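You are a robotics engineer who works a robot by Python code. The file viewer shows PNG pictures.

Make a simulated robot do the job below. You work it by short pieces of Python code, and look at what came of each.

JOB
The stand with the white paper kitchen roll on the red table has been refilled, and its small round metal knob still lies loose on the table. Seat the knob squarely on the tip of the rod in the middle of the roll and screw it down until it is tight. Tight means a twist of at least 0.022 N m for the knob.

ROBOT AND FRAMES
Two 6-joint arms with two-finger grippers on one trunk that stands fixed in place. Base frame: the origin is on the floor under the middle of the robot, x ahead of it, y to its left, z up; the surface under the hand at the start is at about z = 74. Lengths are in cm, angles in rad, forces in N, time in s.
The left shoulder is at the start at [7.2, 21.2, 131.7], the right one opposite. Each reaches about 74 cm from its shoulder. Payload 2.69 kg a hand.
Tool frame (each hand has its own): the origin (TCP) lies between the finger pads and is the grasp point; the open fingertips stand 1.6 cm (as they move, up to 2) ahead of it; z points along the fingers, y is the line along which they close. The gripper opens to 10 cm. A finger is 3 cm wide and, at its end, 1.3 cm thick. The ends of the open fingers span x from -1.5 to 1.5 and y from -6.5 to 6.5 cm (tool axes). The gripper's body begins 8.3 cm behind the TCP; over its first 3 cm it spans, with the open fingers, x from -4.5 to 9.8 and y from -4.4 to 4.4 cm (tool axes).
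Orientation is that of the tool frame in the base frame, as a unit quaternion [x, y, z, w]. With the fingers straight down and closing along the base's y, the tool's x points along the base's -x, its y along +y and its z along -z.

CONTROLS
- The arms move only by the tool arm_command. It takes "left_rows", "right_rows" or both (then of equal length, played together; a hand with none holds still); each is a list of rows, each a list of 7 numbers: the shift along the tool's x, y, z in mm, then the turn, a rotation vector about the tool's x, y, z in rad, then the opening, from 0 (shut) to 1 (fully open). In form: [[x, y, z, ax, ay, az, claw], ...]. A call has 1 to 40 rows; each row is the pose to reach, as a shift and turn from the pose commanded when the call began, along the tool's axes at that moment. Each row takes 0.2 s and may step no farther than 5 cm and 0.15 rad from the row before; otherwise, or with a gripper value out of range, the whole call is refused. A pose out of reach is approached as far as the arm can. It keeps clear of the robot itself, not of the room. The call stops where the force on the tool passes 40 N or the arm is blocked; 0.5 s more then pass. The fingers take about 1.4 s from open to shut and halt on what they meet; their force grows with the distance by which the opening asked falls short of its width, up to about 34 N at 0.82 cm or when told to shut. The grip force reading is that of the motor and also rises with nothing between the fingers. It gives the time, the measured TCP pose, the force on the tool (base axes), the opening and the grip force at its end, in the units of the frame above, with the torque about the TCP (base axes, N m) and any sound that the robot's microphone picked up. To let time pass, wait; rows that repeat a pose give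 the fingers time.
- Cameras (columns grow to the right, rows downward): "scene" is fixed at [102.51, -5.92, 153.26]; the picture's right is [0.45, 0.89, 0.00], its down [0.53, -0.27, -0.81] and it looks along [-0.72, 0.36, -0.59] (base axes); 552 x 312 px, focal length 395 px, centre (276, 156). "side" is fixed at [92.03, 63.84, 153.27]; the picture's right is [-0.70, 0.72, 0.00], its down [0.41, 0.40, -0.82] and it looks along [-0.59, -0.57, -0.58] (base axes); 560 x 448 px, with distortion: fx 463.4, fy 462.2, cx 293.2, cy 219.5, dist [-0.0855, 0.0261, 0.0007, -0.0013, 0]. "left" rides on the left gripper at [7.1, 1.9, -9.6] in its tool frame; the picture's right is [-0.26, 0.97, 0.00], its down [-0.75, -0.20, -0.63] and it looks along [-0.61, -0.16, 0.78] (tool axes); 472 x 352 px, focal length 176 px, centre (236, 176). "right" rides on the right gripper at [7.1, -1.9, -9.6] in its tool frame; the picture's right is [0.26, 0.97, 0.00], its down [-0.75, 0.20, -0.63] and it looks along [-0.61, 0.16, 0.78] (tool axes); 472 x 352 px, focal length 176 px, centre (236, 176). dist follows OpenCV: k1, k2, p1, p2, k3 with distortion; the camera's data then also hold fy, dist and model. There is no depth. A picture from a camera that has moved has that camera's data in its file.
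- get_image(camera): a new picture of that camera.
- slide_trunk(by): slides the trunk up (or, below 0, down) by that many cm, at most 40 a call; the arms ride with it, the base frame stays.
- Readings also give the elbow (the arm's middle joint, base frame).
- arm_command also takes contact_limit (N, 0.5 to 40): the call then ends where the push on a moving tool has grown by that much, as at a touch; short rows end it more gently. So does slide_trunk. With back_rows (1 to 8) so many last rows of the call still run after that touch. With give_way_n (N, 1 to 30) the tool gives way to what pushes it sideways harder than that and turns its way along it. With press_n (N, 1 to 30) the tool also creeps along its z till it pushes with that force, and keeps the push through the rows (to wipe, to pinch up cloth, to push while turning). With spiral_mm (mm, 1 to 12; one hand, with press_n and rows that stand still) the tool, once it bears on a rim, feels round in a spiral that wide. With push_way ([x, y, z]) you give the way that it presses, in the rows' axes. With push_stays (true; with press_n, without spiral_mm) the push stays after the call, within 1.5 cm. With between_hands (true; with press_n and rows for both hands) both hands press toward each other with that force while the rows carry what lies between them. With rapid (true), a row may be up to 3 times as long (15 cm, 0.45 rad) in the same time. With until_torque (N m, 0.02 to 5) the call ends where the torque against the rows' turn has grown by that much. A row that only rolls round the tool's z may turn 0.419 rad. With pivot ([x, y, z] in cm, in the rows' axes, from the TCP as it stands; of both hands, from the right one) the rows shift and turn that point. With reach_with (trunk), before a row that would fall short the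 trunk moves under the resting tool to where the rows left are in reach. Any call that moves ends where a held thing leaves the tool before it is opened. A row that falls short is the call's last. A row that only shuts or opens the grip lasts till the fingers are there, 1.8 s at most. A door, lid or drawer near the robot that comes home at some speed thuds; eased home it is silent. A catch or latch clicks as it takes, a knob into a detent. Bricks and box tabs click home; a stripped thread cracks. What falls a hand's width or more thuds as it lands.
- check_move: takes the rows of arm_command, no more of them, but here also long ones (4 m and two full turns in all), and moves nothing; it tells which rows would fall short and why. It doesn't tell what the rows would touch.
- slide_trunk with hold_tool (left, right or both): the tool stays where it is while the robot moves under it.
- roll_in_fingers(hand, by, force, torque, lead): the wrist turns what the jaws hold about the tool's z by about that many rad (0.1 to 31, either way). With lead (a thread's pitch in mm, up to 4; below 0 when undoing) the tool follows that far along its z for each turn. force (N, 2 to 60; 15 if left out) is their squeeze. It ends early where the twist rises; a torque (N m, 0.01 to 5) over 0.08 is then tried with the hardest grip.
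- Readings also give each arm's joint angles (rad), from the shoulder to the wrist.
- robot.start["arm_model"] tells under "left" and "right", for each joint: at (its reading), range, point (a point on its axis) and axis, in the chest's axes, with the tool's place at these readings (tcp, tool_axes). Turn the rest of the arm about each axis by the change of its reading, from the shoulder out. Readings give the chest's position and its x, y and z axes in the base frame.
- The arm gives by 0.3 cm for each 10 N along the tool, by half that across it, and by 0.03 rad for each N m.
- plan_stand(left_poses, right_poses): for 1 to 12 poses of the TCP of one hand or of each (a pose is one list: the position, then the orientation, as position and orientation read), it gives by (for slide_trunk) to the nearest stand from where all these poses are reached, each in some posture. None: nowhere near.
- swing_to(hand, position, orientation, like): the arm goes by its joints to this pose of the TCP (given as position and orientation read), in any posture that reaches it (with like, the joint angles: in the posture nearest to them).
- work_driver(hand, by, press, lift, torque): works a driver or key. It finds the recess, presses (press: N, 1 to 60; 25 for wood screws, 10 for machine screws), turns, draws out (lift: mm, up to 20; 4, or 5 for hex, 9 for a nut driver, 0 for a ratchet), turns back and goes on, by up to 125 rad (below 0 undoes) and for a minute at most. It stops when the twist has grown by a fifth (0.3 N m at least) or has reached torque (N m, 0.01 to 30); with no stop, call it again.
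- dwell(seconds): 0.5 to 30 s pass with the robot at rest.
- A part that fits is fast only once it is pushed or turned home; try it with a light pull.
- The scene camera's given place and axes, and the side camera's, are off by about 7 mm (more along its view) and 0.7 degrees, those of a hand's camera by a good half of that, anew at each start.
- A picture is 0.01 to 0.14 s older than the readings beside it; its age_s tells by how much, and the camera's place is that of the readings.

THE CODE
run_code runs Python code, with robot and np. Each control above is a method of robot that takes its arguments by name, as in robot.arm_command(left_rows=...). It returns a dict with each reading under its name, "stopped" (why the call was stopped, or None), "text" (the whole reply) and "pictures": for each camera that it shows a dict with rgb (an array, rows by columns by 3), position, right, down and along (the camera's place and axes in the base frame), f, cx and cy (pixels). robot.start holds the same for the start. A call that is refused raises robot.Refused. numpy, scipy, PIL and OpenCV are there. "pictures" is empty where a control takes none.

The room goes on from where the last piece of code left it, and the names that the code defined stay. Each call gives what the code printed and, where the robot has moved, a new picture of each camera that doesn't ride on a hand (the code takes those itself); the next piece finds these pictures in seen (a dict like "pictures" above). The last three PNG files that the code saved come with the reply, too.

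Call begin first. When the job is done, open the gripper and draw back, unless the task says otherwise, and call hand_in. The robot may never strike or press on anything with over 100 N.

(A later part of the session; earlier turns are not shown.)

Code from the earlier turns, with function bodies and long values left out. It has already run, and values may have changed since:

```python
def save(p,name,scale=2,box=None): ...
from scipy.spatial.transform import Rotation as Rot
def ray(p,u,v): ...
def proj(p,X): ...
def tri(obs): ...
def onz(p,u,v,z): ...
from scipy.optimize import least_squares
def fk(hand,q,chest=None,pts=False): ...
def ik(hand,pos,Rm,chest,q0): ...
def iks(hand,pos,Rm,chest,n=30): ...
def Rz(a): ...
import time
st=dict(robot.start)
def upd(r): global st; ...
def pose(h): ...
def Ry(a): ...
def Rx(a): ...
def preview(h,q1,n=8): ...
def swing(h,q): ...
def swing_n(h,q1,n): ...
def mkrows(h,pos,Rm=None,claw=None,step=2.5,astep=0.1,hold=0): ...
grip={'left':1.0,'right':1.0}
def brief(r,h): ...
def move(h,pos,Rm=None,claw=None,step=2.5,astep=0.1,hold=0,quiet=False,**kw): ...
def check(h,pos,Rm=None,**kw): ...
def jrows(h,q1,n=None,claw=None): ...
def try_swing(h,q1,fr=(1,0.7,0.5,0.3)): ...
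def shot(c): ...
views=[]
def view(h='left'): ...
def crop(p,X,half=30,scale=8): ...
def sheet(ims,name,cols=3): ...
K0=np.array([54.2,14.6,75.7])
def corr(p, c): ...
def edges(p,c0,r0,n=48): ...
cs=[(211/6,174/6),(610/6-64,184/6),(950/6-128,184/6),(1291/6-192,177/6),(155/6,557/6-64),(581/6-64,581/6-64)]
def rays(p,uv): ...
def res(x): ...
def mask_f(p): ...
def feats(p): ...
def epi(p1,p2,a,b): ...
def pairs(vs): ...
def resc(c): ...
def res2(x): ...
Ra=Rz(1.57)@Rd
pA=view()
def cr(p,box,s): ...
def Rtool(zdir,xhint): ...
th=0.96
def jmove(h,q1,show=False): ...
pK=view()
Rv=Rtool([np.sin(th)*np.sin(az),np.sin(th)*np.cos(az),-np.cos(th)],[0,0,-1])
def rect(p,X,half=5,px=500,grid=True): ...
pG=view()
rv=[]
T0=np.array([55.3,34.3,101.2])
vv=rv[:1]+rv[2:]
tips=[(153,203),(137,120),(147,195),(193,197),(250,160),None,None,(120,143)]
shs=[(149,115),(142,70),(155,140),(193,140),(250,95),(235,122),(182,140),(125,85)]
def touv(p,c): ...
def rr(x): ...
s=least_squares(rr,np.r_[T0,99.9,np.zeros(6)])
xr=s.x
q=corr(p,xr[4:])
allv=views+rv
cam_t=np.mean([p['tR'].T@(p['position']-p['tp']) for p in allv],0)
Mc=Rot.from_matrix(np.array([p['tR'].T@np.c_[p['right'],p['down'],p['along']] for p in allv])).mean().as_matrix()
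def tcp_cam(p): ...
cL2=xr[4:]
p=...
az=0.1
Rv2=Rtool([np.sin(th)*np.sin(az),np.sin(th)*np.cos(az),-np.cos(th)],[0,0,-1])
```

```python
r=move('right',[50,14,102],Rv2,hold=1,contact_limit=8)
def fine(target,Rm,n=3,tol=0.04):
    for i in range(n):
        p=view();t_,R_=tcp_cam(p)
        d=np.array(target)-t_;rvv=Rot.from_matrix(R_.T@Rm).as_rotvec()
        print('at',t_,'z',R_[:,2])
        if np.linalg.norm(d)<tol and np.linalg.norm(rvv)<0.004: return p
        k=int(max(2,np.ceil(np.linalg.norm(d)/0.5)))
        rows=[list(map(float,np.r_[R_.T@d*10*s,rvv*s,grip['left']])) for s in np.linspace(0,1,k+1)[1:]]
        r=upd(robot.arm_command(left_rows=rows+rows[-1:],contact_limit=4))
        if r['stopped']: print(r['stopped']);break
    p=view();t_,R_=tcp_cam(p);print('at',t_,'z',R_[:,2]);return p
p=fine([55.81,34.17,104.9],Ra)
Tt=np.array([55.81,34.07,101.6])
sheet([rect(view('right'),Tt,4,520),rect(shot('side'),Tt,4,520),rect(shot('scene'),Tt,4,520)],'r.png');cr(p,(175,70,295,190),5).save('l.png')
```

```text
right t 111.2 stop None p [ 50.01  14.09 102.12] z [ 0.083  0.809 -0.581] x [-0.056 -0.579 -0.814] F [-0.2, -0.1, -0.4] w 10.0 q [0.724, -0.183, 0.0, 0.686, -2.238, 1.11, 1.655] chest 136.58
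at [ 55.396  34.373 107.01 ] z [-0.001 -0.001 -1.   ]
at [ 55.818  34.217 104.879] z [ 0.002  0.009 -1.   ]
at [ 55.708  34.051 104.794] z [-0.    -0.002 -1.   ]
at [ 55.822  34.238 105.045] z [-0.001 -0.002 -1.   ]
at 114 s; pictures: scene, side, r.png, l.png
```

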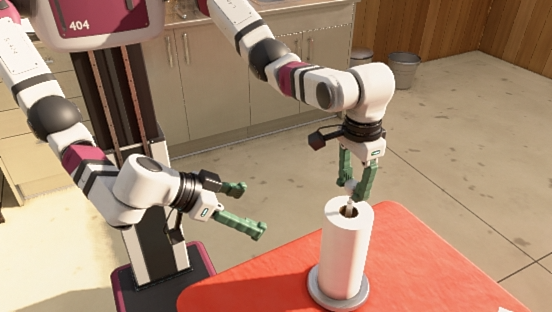

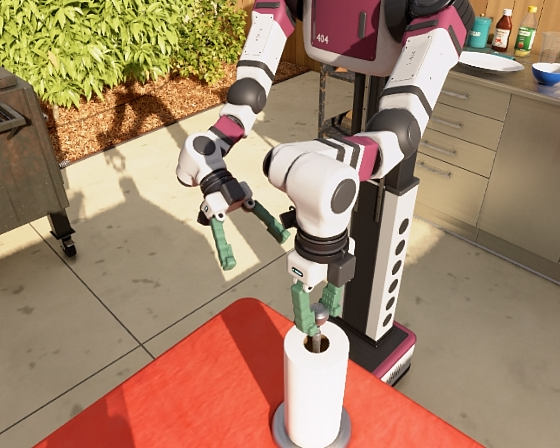

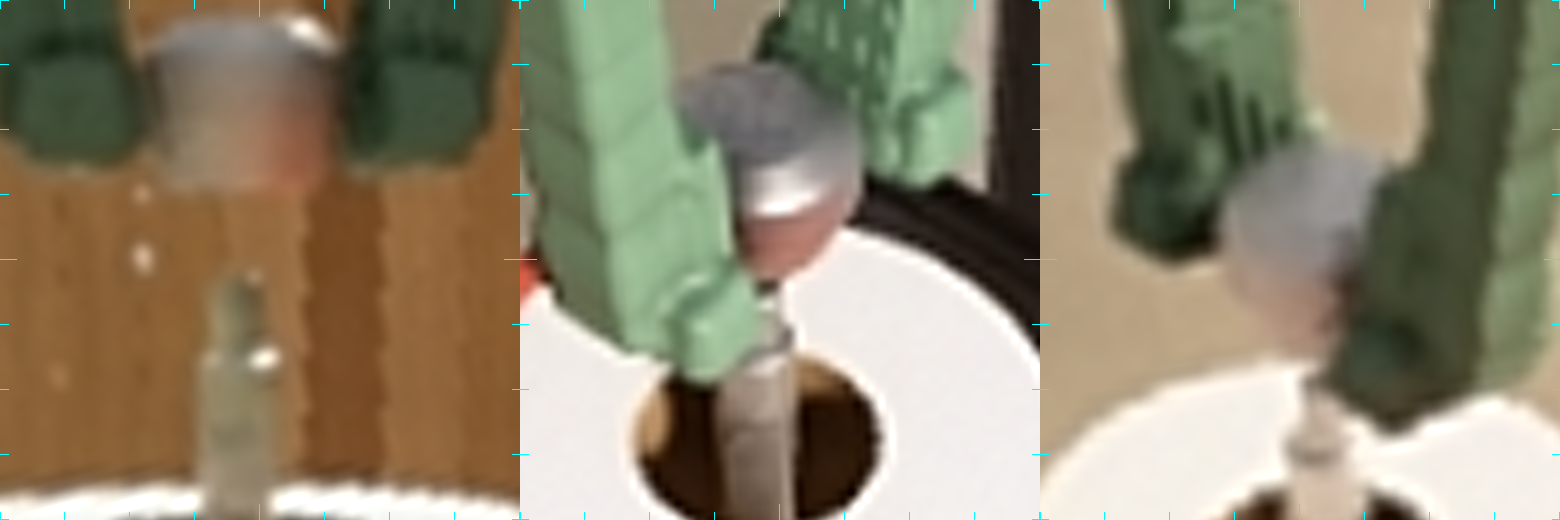

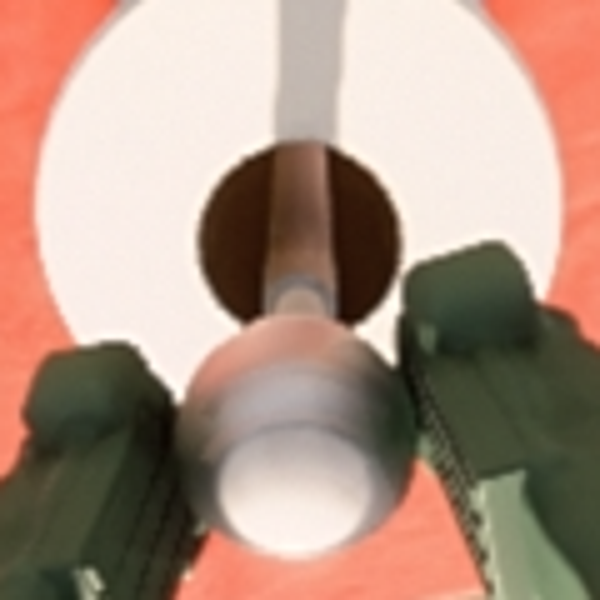

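```python
g=grip['left']
r=upd(robot.arm_command(left_rows=[[0.2,0.9,3,0,0,0,g],[0.2,0.9,6,0,0,0,g],[0.2,0.9,8,0,0,0,g],[0.2,0.9,8,0,0,0,g]],contact_limit=3));brief(r,'left')
im0=rect(view('right'),Tt,3,520)
r=upd(robot.arm_command(left_rows=[[0,0,float(z),0,0,0,g] for z in np.arange(0.5,14.1,0.5)],contact_limit=2.5));brief(r,'left')
r=upd(robot.dwell(seconds=0.8));print(r['left_force'],r['left_ft_torque'])
p=view();print(tcp_cam(p)[0])
sheet([im0,rect(view('right'),Tt,3,520),rect(shot('side'),Tt,3,520)],'r.png');cr(p,(175,70,295,190),5).save('l.png')
```

```text
left t 115.2 stop None p [ 55.68  34.15 104.16] z [-0.003 -0.003 -1.   ] x [-0.008 -1.     0.003] F [0.1, 0.0, 0.1] w 3.08 q [0.869, 0.375, 0.0, 0.916, 0.36, -1.792, 1.585] chest 136.59
left t 120.8 stop stopped in row 25 (left hand): the force on the tool changed by as much as was asked; the commanded pose now lies on the row's line, as far along as the tool got p [ 55.85  34.17 102.98] z [-0.001 -0.001 -1.   ] x [-0.008 -1.     0.001] F [0.1, -0.2, 0.9] w 3.08 q [0.869, 0.367, 0.0, 0.866, 0.349, -1.744, 1.573] chest 136.59
[-0.4, -0.1, 0.9] [-0.02, -0.02, 0.03]
[ 55.892  34.112 103.057]
at 122 s; pictures: scene, side, r.png, l.png
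```

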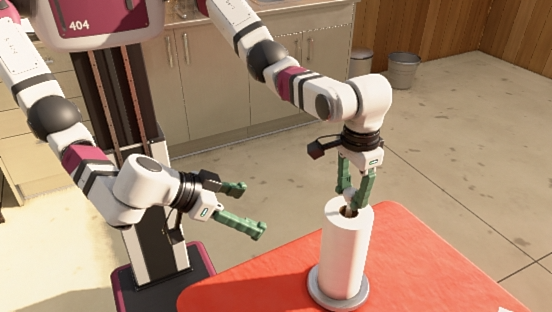

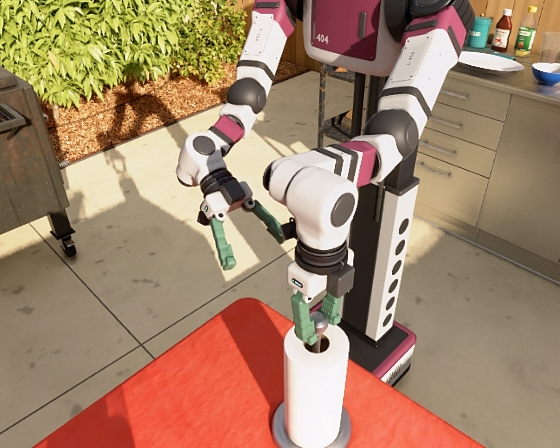

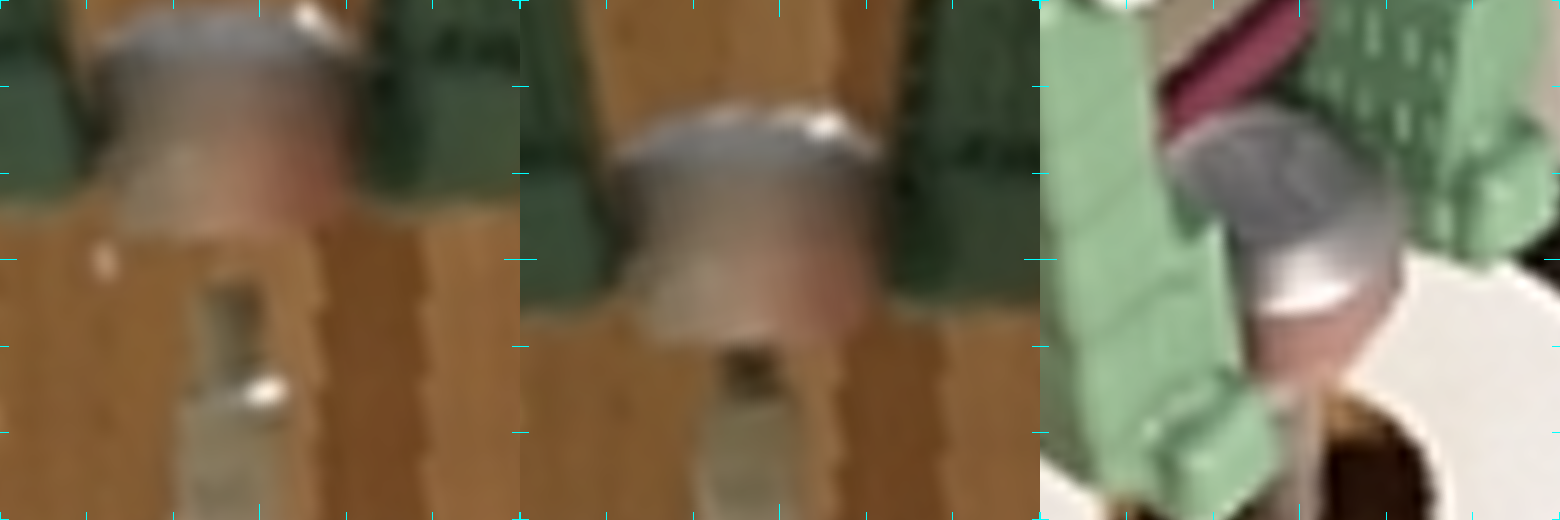

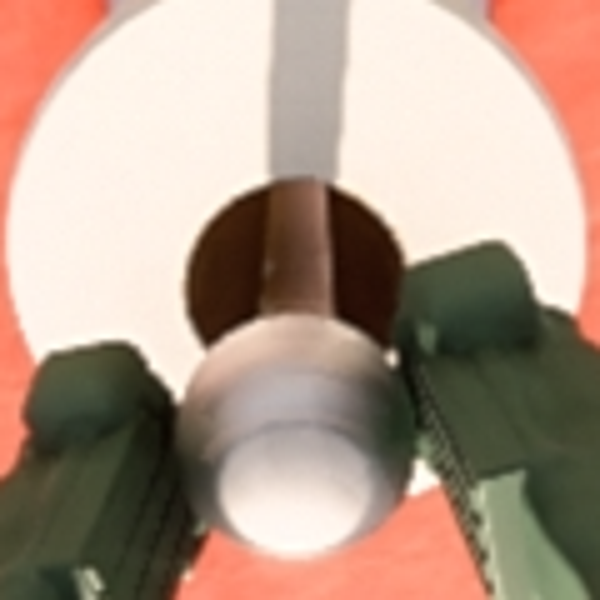

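```python
def turn(a,press=2.5,ut=0.08,step=0.12):
    n=int(np.ceil(abs(a)/step))
    rows=[[0,0,0,0,0,float(a*s),grip['left']] for s in np.linspace(0,1,n+1)[1:]]
    r=upd(robot.arm_command(left_rows=rows,press_n=press,until_torque=ut));brief(r,'left')
    print([l for l in r['text'].split('\n') if not l.startswith(('left_','right_','chest','trunk','clock'))],r['left_ft_torque'])
    return r
ims=[]
for a in (1.57,1.57):
    r=turn(a)
    p=view();print(tcp_cam(p)[0],fk('left',r['left_joint angles'],r['chest position'])[0])
    ims.append(rect(view('right'),Tt,3,480));ims.append(cr(p,(175,70,295,190),4))
    if r['stopped']: break
sheet(ims,'r.png',2)
```

```text
left t 124.8 stop None p [ 55.81  34.1  102.97] z [ 0.  0. -1.] x [-1.     0.006  0.   ] F [2.9, -0.5, 2.9] w 3.08 q [0.867, 0.365, 0.0, 0.869, 0.347, -1.74, 0.002] chest 136.63
["left joints allow a turn about the tool's z of: [2.967, -2.967]"] [0.02, 0.01, -0.04]
[ 55.86   34.107 102.936] [ 55.877  33.938 103.061]
left t 128.0 stop None p [ 55.86  33.98 102.85] z [ 0.  0. -1.] x [0.006 1.    0.   ] F [1.9, -2.3, 2.1] w 3.08 q [0.866, 0.365, 0.0, 0.867, 0.349, -1.738, -1.569] chest 136.43
["left joints allow a turn about the tool's z of: [1.396, -4.538]"] [0.0, 0.01, 0.01]
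[ 55.903  34.043 102.766] [ 55.683  34.    102.758]
at 128 s; pictures: scene, side, r.png
```

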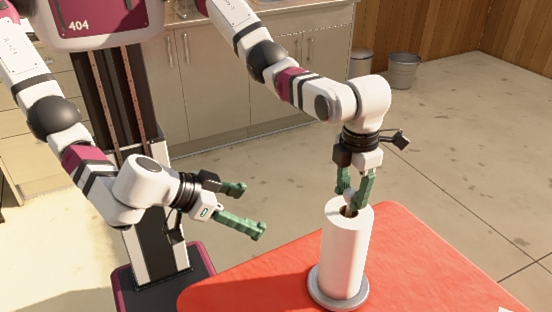

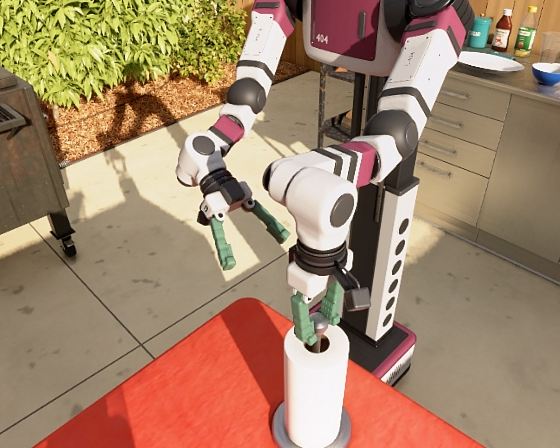

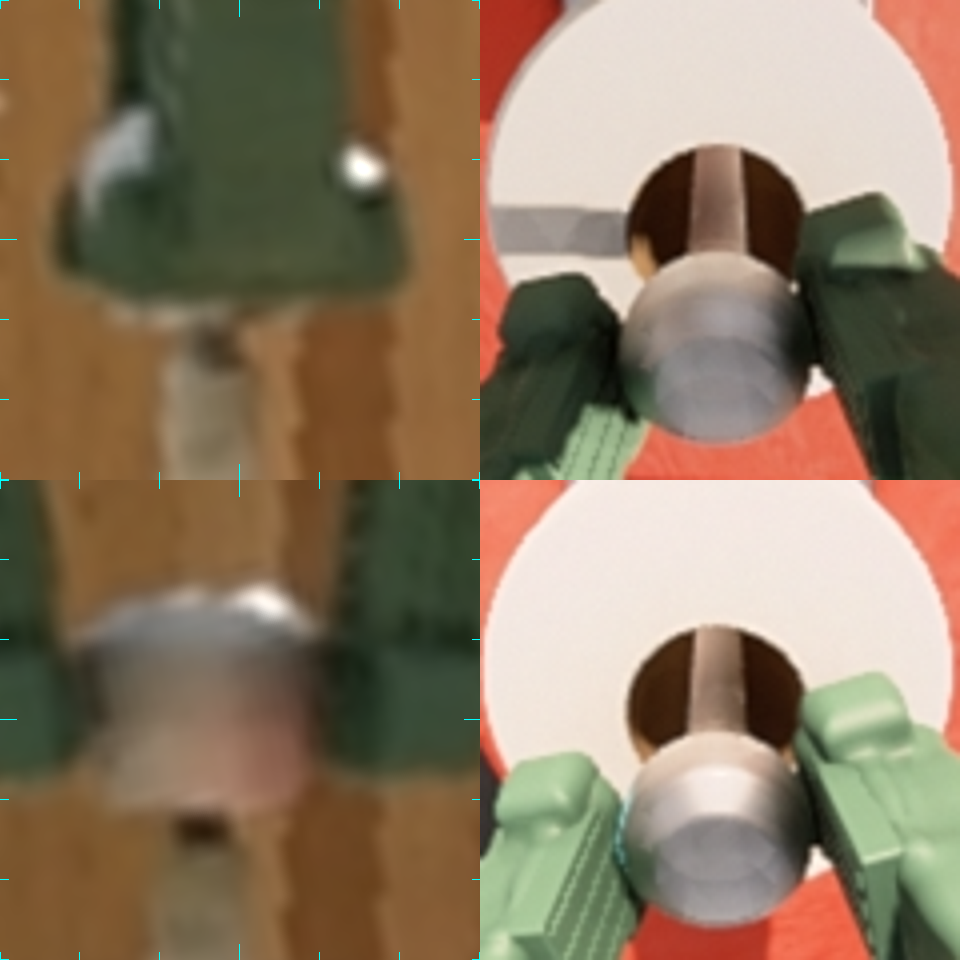

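```python
def meanF(t=0.8):
    r=upd(robot.dwell(seconds=t));print('F',r['left_force'],'T',r['left_ft_torque']);return np.array(r['left_force'])
def cmd(rows,**kw):
    r=upd(robot.arm_command(left_rows=[list(map(float,x)) for x in rows],**kw));grip['left']=float(rows[-1][6]);brief(r,'left')
    ex=[l for l in r['text'].split('\n') if not l.startswith(('left_','right_','chest','trunk','clock','left joints'))]
    print('   ff',r['left_finger_force'],'T',r['left_ft_torque'],ex);return r
meanF()
cmd([[0,0,0,0,0,0,0.36],[0,0,0,0,0,0,0.48]])
F0=meanF(1.5)
ims=[rect(view('right'),Tt,3,480)]
cmd([[0,0,0,0,0,-3.14*s,0.48] for s in np.linspace(0,1,16)[1:]])
p=view();print(tcp_cam(p))
ims+=[rect(view('right'),Tt,3,480),cr(p,(175,70,295,190),4)]
sheet(ims,'r.png')
```

```text
F [1.2, -2.0, 2.0] T [0.0, -0.03, 0.06]
left t 130.2 stop None p [ 55.82  34.19 102.71] z [-0.001 -0.001 -1.   ] x [-0.     1.    -0.001] F [0.3, 0.4, -1.0] w 4.82 q [0.867, 0.365, 0.0, 0.86, 0.347, -1.737, -1.566] chest 136.58
   ff 0.2 T [-0.03, 0.02, -0.01] []
F [-0.6, -0.3, 1.2] T [0.01, -0.02, -0.01]
left t 135.1 stop None p [ 55.71  34.17 102.67] z [ 0.001 -0.004 -1.   ] x [-0.    -1.     0.004] F [0.1, -0.4, 1.0] w 4.82 q [0.867, 0.367, 0.0, 0.86, 0.353, -1.735, 1.574] chest 136.59
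   ff 0.1 T [0.01, 0.03, -0.01] []
(array([ 55.729,  34.054, 102.779]), array([[-0.002, -1.   , -0.001],
       [-1.   ,  0.002, -0.008],
       [ 0.008,  0.001, -1.   ]]))
at 135 s; pictures: scene, side, r.png
```

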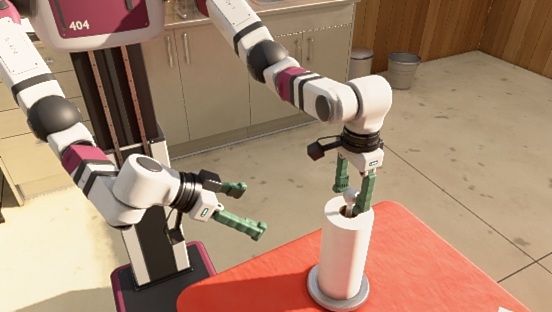

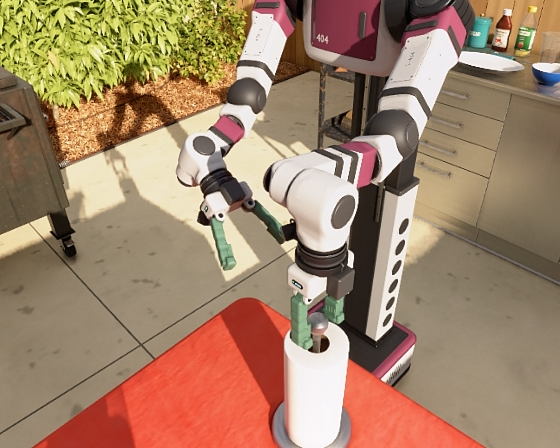

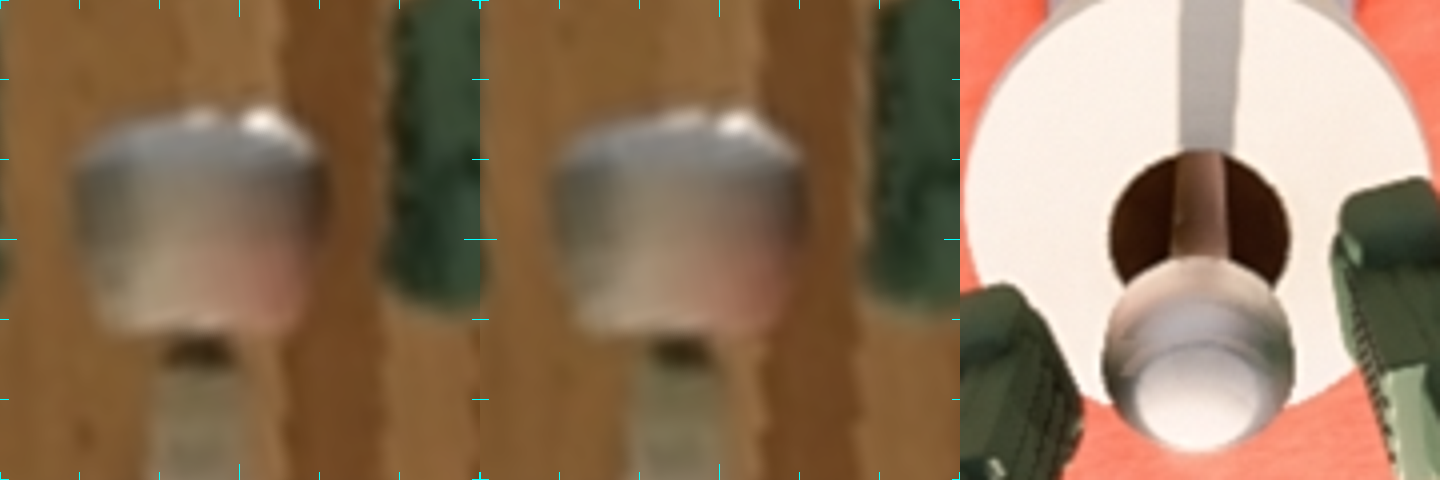

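```python
def extra(r): return [l for l in r['text'].split('\n') if not l.startswith(('left_','right_','chest','trunk','clock','left joints'))]
pS0=shot('side');pC0=shot('scene');pR0=view('right')
r=upd(robot.roll_in_fingers(hand='left',by=3.14,force=8,torque=0.05,lead=3));brief(r,'left');print(extra(r))
p=view();print(tcp_cam(p)[0])
sheet([rect(pR0,Tt,3,480),rect(view('right'),Tt,3,480),cr(p,(175,70,295,190),4)],'r.png')
```

```text
left t 143.3 stop None p [ 55.95  33.96 102.8 ] z [-0.001 -0.001 -1.   ] x [-0.     1.    -0.001] F [-0.3, -0.2, 0.6] w 4.58 q [0.869, 0.363, 0.0, 0.853, 0.346, -1.731, -1.566] chest 136.59
['fingers rolled: 3.142', 'strokes: 2']
[ 55.883  34.03  102.613]
at 143 s; pictures: scene, side, r.png
```

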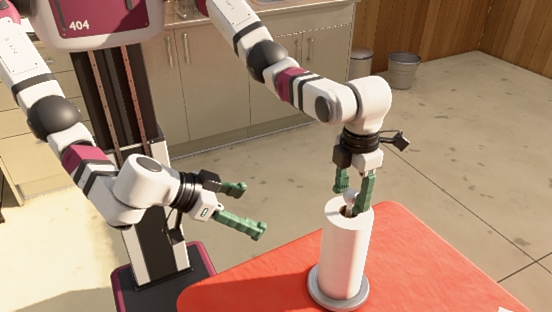

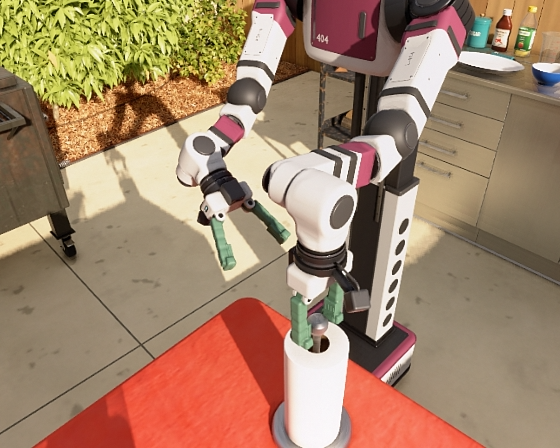

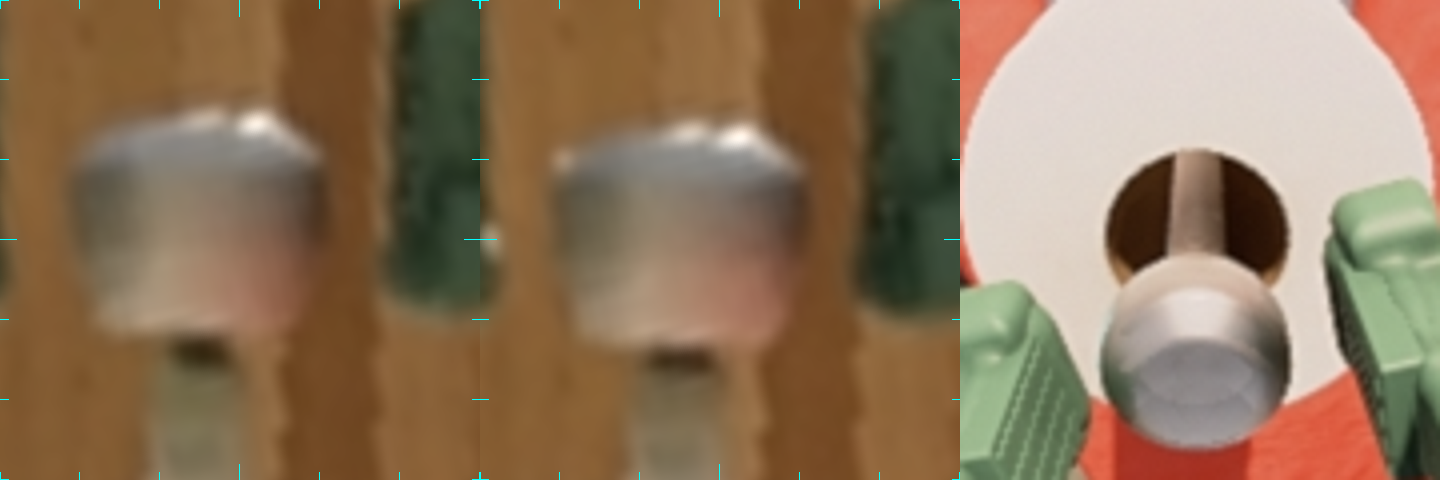

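```python
pR1=view('right')
cmd([[0,0,0,0,0,-3.14*s,0.46] for s in np.linspace(0,1,16)[1:]])
r=upd(robot.roll_in_fingers(hand='left',by=3.14,force=8,torque=0.04,lead=3));brief(r,'left');print(extra(r))
p=view();print(tcp_cam(p)[0]);pR2=view('right')
sheet([rect(pR1,Tt,3,480),rect(pR2,Tt,3,480),cr(p,(175,70,295,190),4)],'r.png')
```

```text
left t 146.7 stop None p [ 55.7   33.96 102.55] z [ 0.004 -0.001 -1.   ] x [-0.001 -1.     0.001] F [0.4, 0.1, 0.2] w 4.58 q [0.859, 0.361, 0.0, 0.873, 0.346, -1.733, 1.58] chest 136.59
   ff 0.0 T [0.01, -0.02, 0.01] []
left t 154.9 stop None p [ 55.77  34.02 102.39] z [-0.003 -0.006 -1.   ] x [-0.001  1.    -0.006] F [0.1, -1.0, 0.3] w 4.58 q [0.867, 0.363, 0.0, 0.852, 0.351, -1.728, -1.564] chest 136.59
['fingers rolled: 3.142', 'strokes: 2']
[ 55.788  34.048 102.444]
at 155 s; pictures: scene, side, r.png
```

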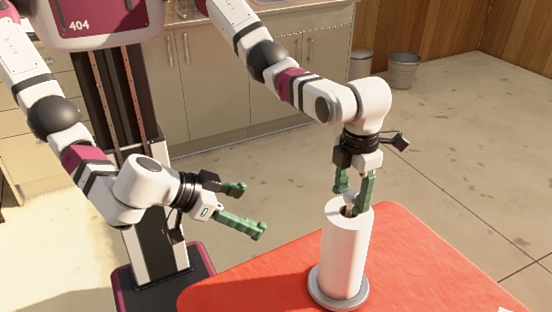

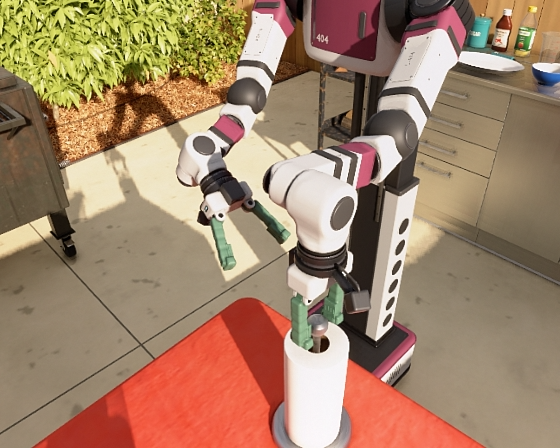

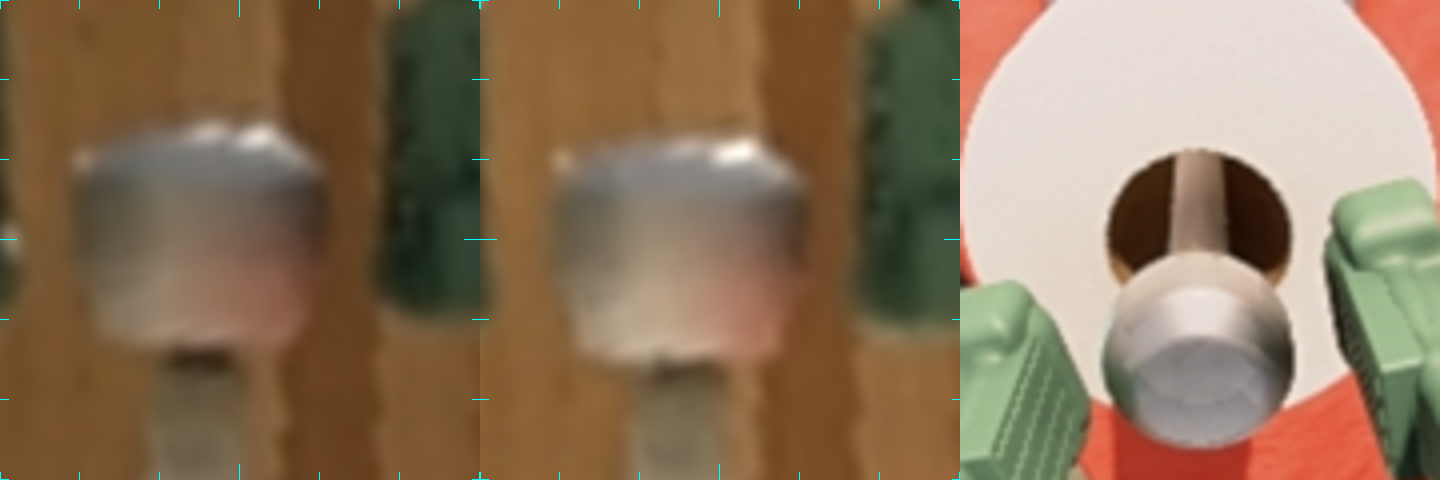

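```python
cmd([[0,0,0,0,0,-3.14*s,0.46] for s in np.linspace(0,1,16)[1:]])
def meas(n=16,t=0.5):
    A=[]
    for i in range(n):
        r=upd(robot.dwell(seconds=t));A.append(r['left_force']+r['left_ft_torque'])
    return np.array(A)
t0=time.time();A=meas(30);print(A.mean(0),A.std(0),A[:,5],time.time()-t0,st['clock'])
t0=time.time();B=meas(6,3);print(B.mean(0),B.std(0),B[:,5],time.time()-t0,st['clock'])
```

```text
left t 158.3 stop None p [ 55.76  34.23 102.53] z [-0.004 -0.001 -1.   ] x [ 0.    -1.     0.001] F [0.6, 0.4, 0.6] w 4.58 q [0.866, 0.363, 0.0, 0.853, 0.346, -1.728, 1.578] chest 136.59
   ff 0.2 T [0.04, 0.0, 0.01] []
[-0.137  0.067  0.04  -0.004 -0.002 -0.004] [0.515 0.456 0.469 0.018 0.02  0.018] [ 0.01  0.    0.03 -0.05  0.01 -0.01 -0.01 -0.04 -0.01  0.01 -0.02  0.01  0.02  0.   -0.01  0.01  0.01  0.02  0.   -0.03  0.   -0.01  0.01 -0.01
  0.01 -0.02 -0.03  0.   -0.02  0.01] 11.013399839401245 173.6
[ 0.05  -0.083  0.433  0.005 -0.007 -0.002] [0.69  0.456 0.382 0.021 0.021 0.02 ] [ 0.01  0.03 -0.02 -0.03 -0.01  0.01] 8.623374462127686 191.6
at 192 s; pictures: scene, side
```

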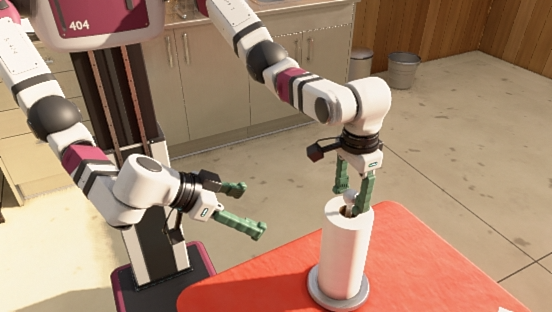

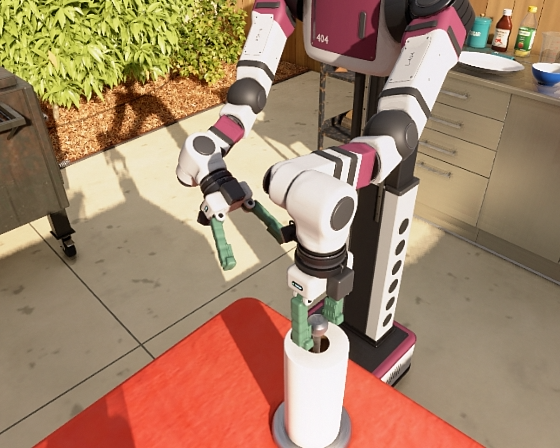

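```python
cmd([[0,0,0,0,0,0,c] for c in (0.40,0.36,0.32,0.275,0.275,0.275)])
A=meas(12);print(A.mean(0))
tot=0;log=[]
def step(a,n=12,per=0.04,ut=0.05):
    global tot
    k=int(np.ceil(a/per));q0=st['left_joint angles'][6]
    rows=[[0,0,float(3*a*s/6.283),0,0,float(a*s),grip['left']] for s in np.linspace(0,1,k+1)[1:]]
    r=upd(robot.arm_command(left_rows=rows,until_torque=ut));da=q0-r['left_joint angles'][6];tot+=da
    A=meas(n);m=A.mean(0);print('turned %.2f'%tot,'F',m[:3].round(1),'Tz %.3f'%m[5],'first',r['left_ft_torque'][2],r['left_grip_width'],extra(r))
    log.append((tot,m[5]));return r,m
for i in range(8):
    r,m=step(0.2)
    if r['stopped'] or m[5]>0.018: break
pR3=view('right');sheet([rect(pR2,Tt,3,480),rect(pR3,Tt,3,480)],'r.png')
```

```text
left t 193.7 stop stopped in row 4 (left hand): the held thing left the tool; the commanded pose is now the measured one p [ 55.79  34.1  102.51] z [-0.004 -0.001 -1.   ] x [-0.003 -1.     0.001] F [-0.3, -1.0, 0.6] w 3.1 q [0.871, 0.361, 0.0, 0.843, 0.346, -1.723, 1.571] chest 136.58
   ff 9.8 T [-0.02, 0.0, -0.04] ['stopped in row 4 (left hand): the held thing left the tool; the commanded pose is now the measured one']
[-0.417 -0.15   0.3   -0.011  0.012 -0.002]
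turned 0.20 F [-0.5 -0.   0.1] Tz -0.003 first -0.01 3.1 []
turned 0.40 F [-0.4 -0.3  0.3] Tz 0.001 first 0.01 3.1 []
turned 0.60 F [-1.1 -0.6 -0.3] Tz -0.002 first 0.0 3.1 []
turned 0.80 F [-1.3 -0.8 -0.2] Tz 0.004 first 0.02 3.1 []
turned 1.00 F [-1.2 -1.   0. ] Tz 0.002 first 0.02 3.1 []
turned 1.20 F [-1.1 -0.8 -0. ] Tz 0.003 first -0.03 3.1 []
turned 1.40 F [-1.2 -0.8 -0.1] Tz 0.000 first 0.0 3.1 []
turned 1.60 F [-1.3 -0.8  0. ] Tz -0.001 first 0.0 3.1 []
at 259 s; pictures: scene, side, r.png
```

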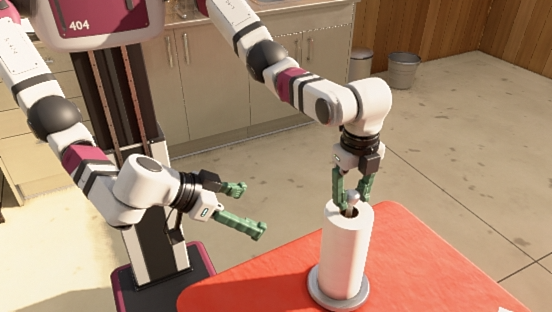

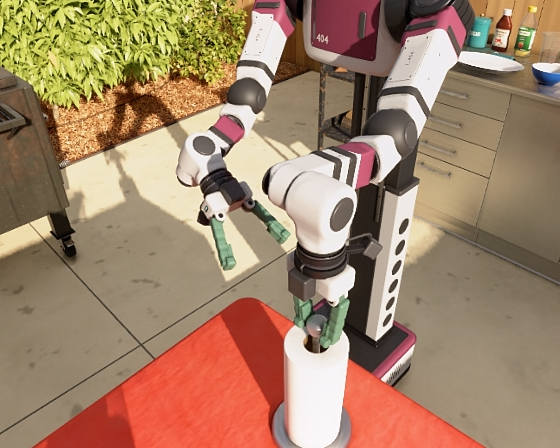

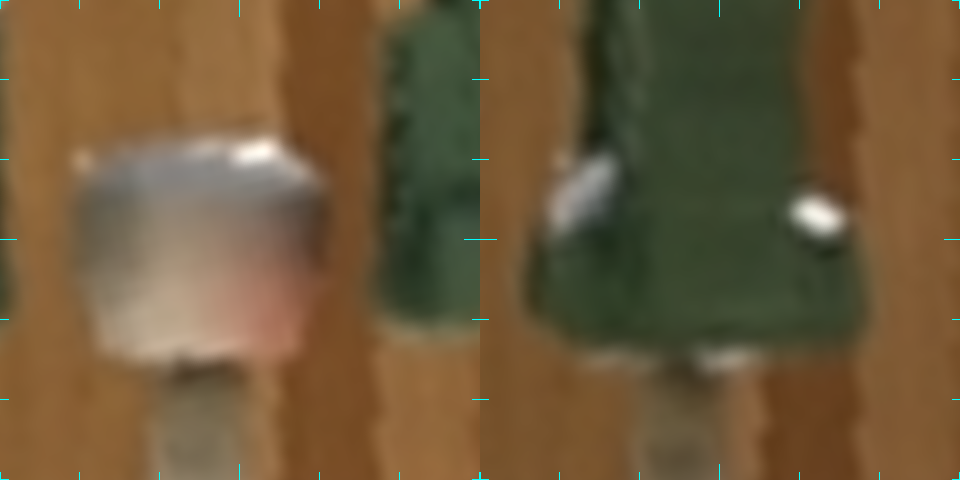

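```python
for i in range(8):
    r,m=step(0.15,per=0.03)
    if r['stopped'] or m[5]>0.018: break
pR3=view('right');p=view();sheet([rect(pR2,Tt,3,480),rect(pR3,Tt,3,480),cr(p,(175,70,295,190),4)],'r.png')
```

```text
turned 1.76 F [-1.3 -0.8 -0. ] Tz -0.005 first 0.01 3.1 []
turned 1.90 F [-1.3 -0.9  0.2] Tz -0.001 first 0.0 3.1 []
turned 2.05 F [0.1 1.4 0.4] Tz 0.002 first -0.02 3.1 []
turned 2.20 F [-0.   1.6  0.1] Tz -0.000 first 0.0 3.1 []
turned 2.35 F [ 0.2  1.4 -0.1] Tz 0.003 first 0.01 3.1 []
turned 2.50 F [ 0.   1.6 -0.1] Tz -0.006 first -0.02 3.1 []
turned 2.65 F [0.1 1.3 0. ] Tz -0.001 first 0.0 3.1 []
turned 2.81 F [0.2 1.6 0.1] Tz -0.003 first -0.01 3.1 []
at 318 s; pictures: scene, side, r.png
```

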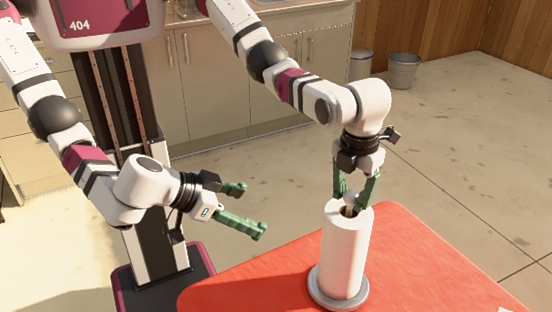

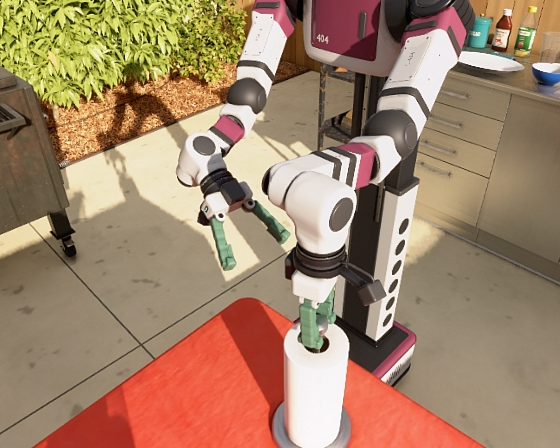

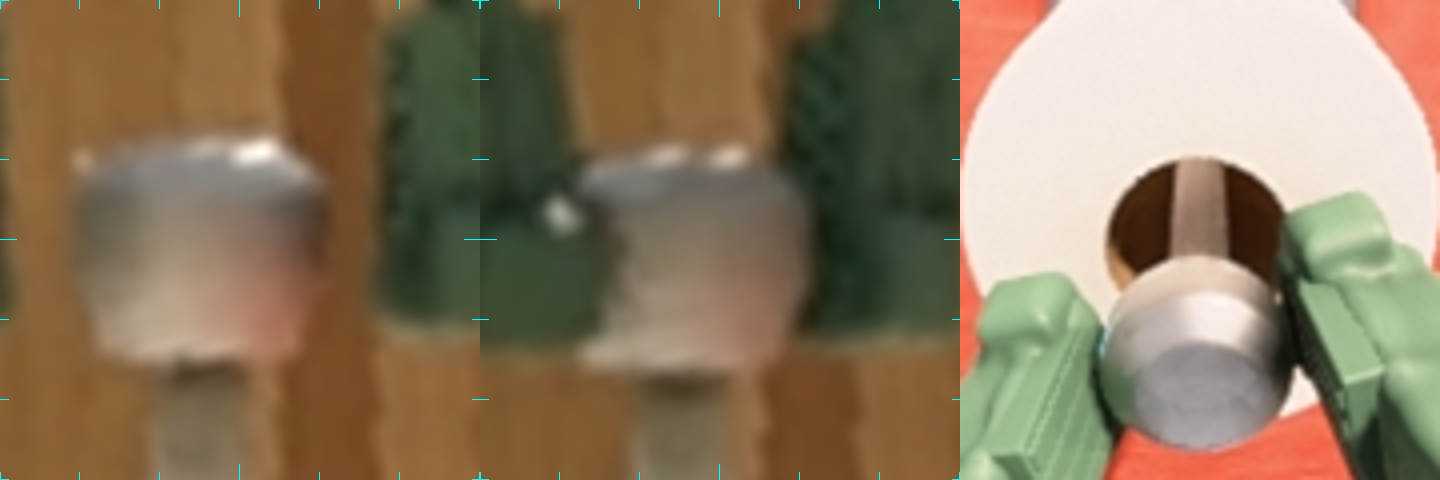

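```python
for i in range(10):
    r,m=step(0.15,n=10,per=0.03)
    if r['stopped'] or m[5]>0.018: break
print(st['left_joint angles'])
pR4=view('right');p=view();sheet([rect(pR3,Tt,3,480),rect(pR4,Tt,3,480),cr(p,(175,70,295,190),4)],'r.png')
```

```text
turned 2.95 F [ 0.3  1.6 -0.1] Tz 0.025 first 0.03 3.1 []
[0.866, 0.36, 0.0, 0.85, 0.344, -1.723, -1.375]
at 325 s; pictures: scene, side, r.png
```

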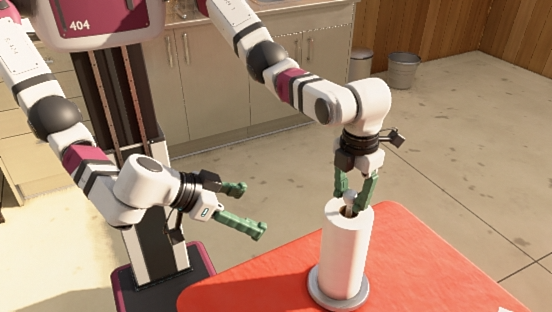

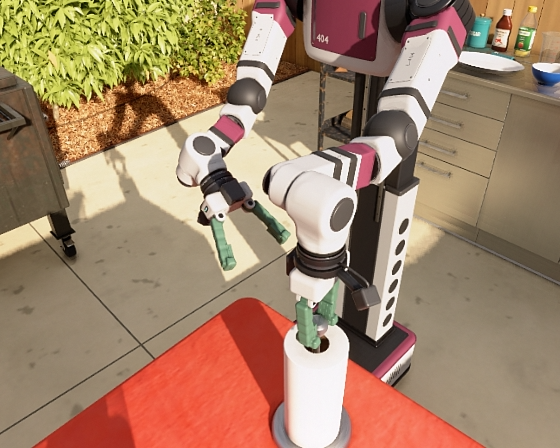

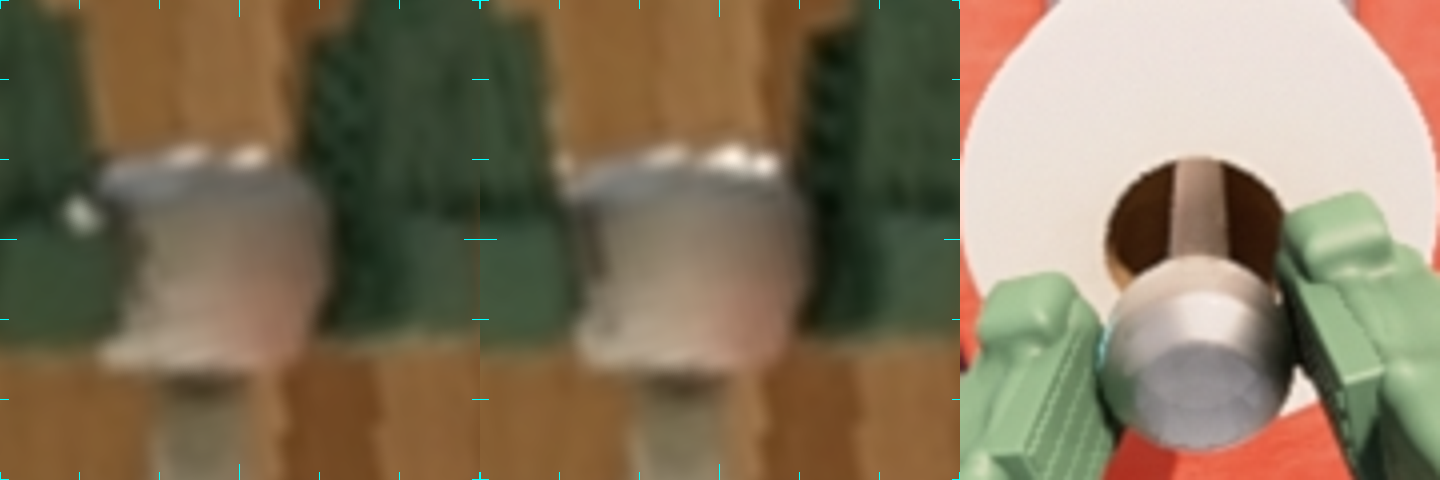

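```python
A=meas(25);print('hold',A.mean(0))
for i in range(4):
    r,m=step(0.04,n=25,per=0.01,ut=0.08)
    if r['stopped'] or m[5]>0.045: break
```

```text
hold [ 0.136  1.324  0.056  0.016 -0.019  0.022]
turned 2.99 F [ 0.3  1.6 -0.2] Tz 0.023 first 0.05 3.1 []
turned 3.03 F [0.2 1.5 0.1] Tz 0.024 first 0.01 3.1 []
turned 3.07 F [0.3 1.5 0.1] Tz 0.024 first 0.05 3.1 []
turned 3.10 F [ 0.1  1.4 -0.1] Tz 0.028 first 0.04 3.1 []
at 393 s; pictures: scene, side
```

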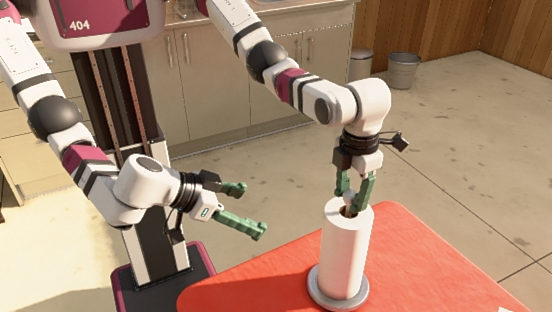

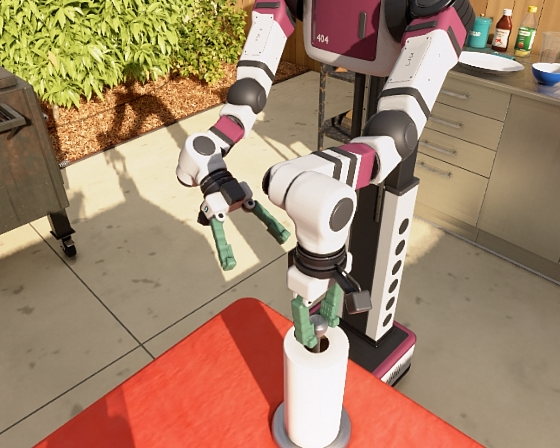

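```python
pS1=shot('side');pC1=shot('scene')
def cr2(p,box,s): return cr(p,box,s)
sheet([cr(pS0,(265,335,365,448),4),cr(pS1,(265,335,365,448),4),cr(pC0,(290,199,390,312),4),cr(pC1,(290,199,390,312),4)],'s.png',4)
def shift(d):
    R_=pose('left')[1];v=R_.T@np.array(d,float)
    return upd(robot.arm_command(left_rows=[[float(v[0]),float(v[1]),float(v[2]),0,0,0,grip['left']]]*2))
F=np.array([0.2,1.5,0])
for i in range(6):
    d=np.r_[F[:2]/np.linalg.norm(F[:2])*0.2,0];shift(d)
    A=meas(10);F=A.mean(0)[:3];print(d,A.mean(0))
    if np.linalg.norm(F[:2])<0.7: break
```

```text
[0.026 0.198 0.   ] [ 0.21   1.27   0.05   0.015 -0.016  0.022]
[0.033 0.197 0.   ] [ 0.37   1.12   0.02   0.023 -0.015  0.017]
[0.063 0.19  0.   ] [-0.15  -2.38  -0.13  -0.05  -0.003  0.001]
[-0.013 -0.2    0.   ] [-0.04  -2.81  -0.18  -0.043  0.004 -0.021]
[-0.003 -0.2    0.   ] [-1.07  -1.53  -0.31  -0.012  0.011 -0.014]
[-0.115 -0.164  0.   ] [-1.35  -2.01  -0.17  -0.018  0.015  0.006]
at 428 s; pictures: scene, side, s.png
```

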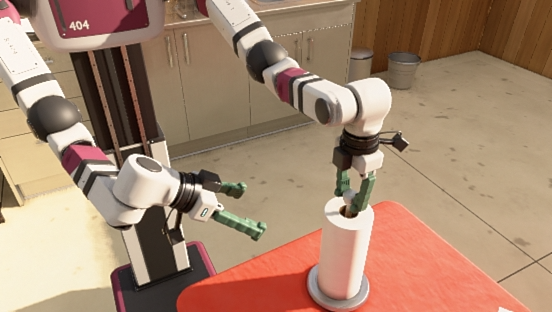

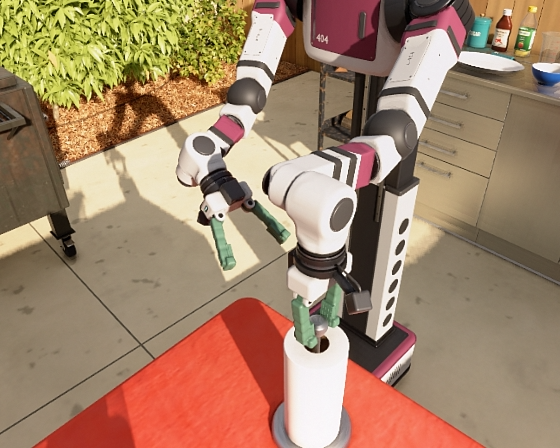

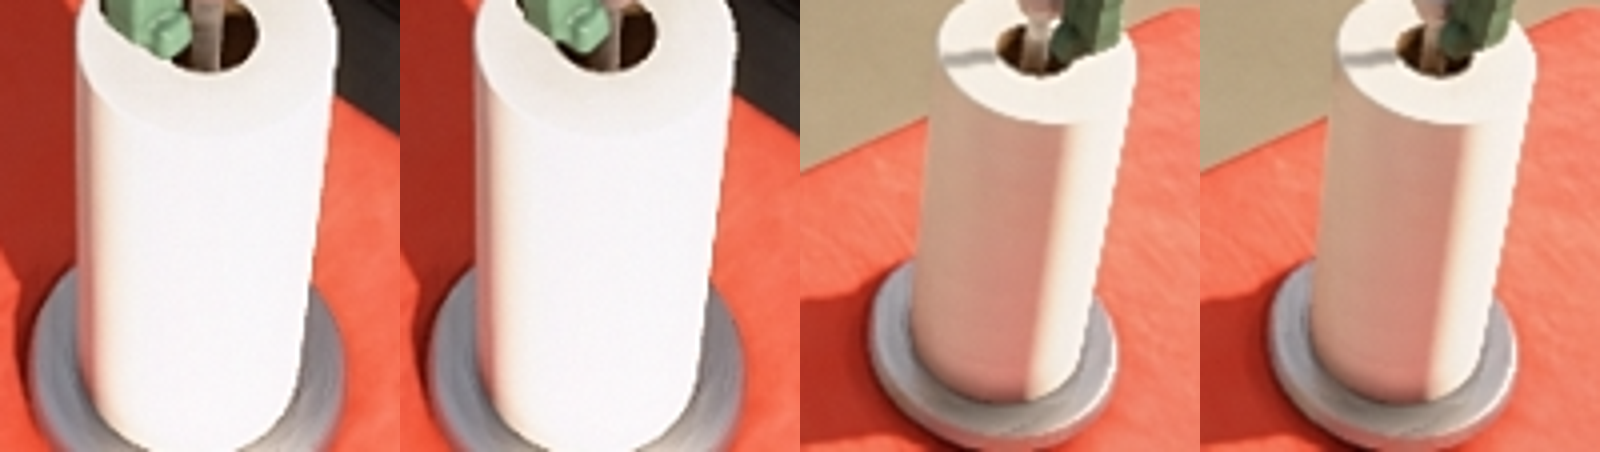

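```python
pL5=view()
cmd([[0,0,0,0,0,0,0.2]]*3)
A=meas(16);print('hold',A.mean(0))
for i in range(3):
    r,m=step(0.025,n=20,per=0.008,ut=0.08)
    if r['stopped'] or m[5]>0.045: break
```

```text
left t 428.8 stop None p [ 55.88  34.14 102.34] z [-0.004 -0.001 -1.   ] x [-0.031  1.    -0.001] F [-1.7, -0.6, 0.1] w 3.1 q [0.871, 0.36, 0.0, 0.838, 0.344, -1.719, -1.538] chest 136.43
   ff 32.6 T [-0.03, 0.01, -0.02] []
hold [-1.137 -0.925  0.062  0.008 -0.003  0.002]
turned 3.13 F [-1.5 -0.8 -0. ] Tz 0.025 first 0.05 3.1 []
turned 3.14 F [ 2.  -0.7  1. ] Tz -0.012 first -0.01 3.1 ['stopped in row 4 (left hand): the torque grew by the amount asked; the commanded pose is now the measured one']
at 460 s; pictures: scene, side
```

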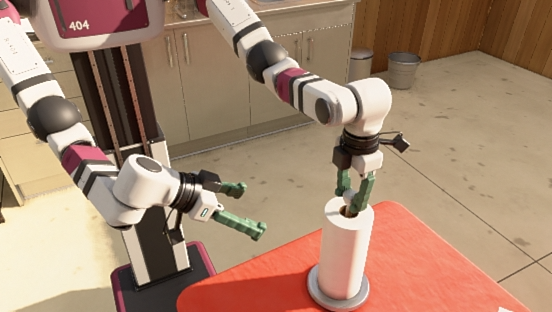

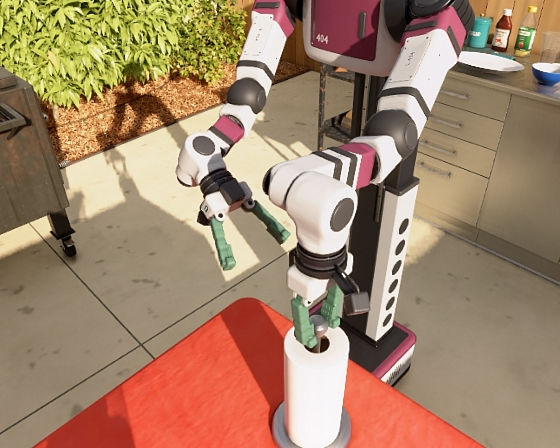

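```python
def tiny(a,n=20,dz=0.0):
    global tot
    q0=st['left_joint angles'][6]
    r=upd(robot.arm_command(left_rows=[[0,0,float(dz*s),0,0,float(a*s),grip['left']] for s in (0.33,0.66,1)]))
    A=meas(n);m=A.mean(0);tot+=a
    print('turned %.3f'%tot,'q6',st['left_joint angles'][6],'F',m[:3].round(1),'Tz %.3f'%m[5],'first',r['left_ft_torque'][2],A[:5,5].mean().round(3),extra(r));return m
for i in range(5):
    m=tiny(0.01)
    if m[5]>0.04: break
```

```text
turned 3.153 q6 -1.583 F [ 1.5 -1.2  0.7] Tz 0.119 first 0.14 0.156 []
at 471 s; pictures: scene, side
```

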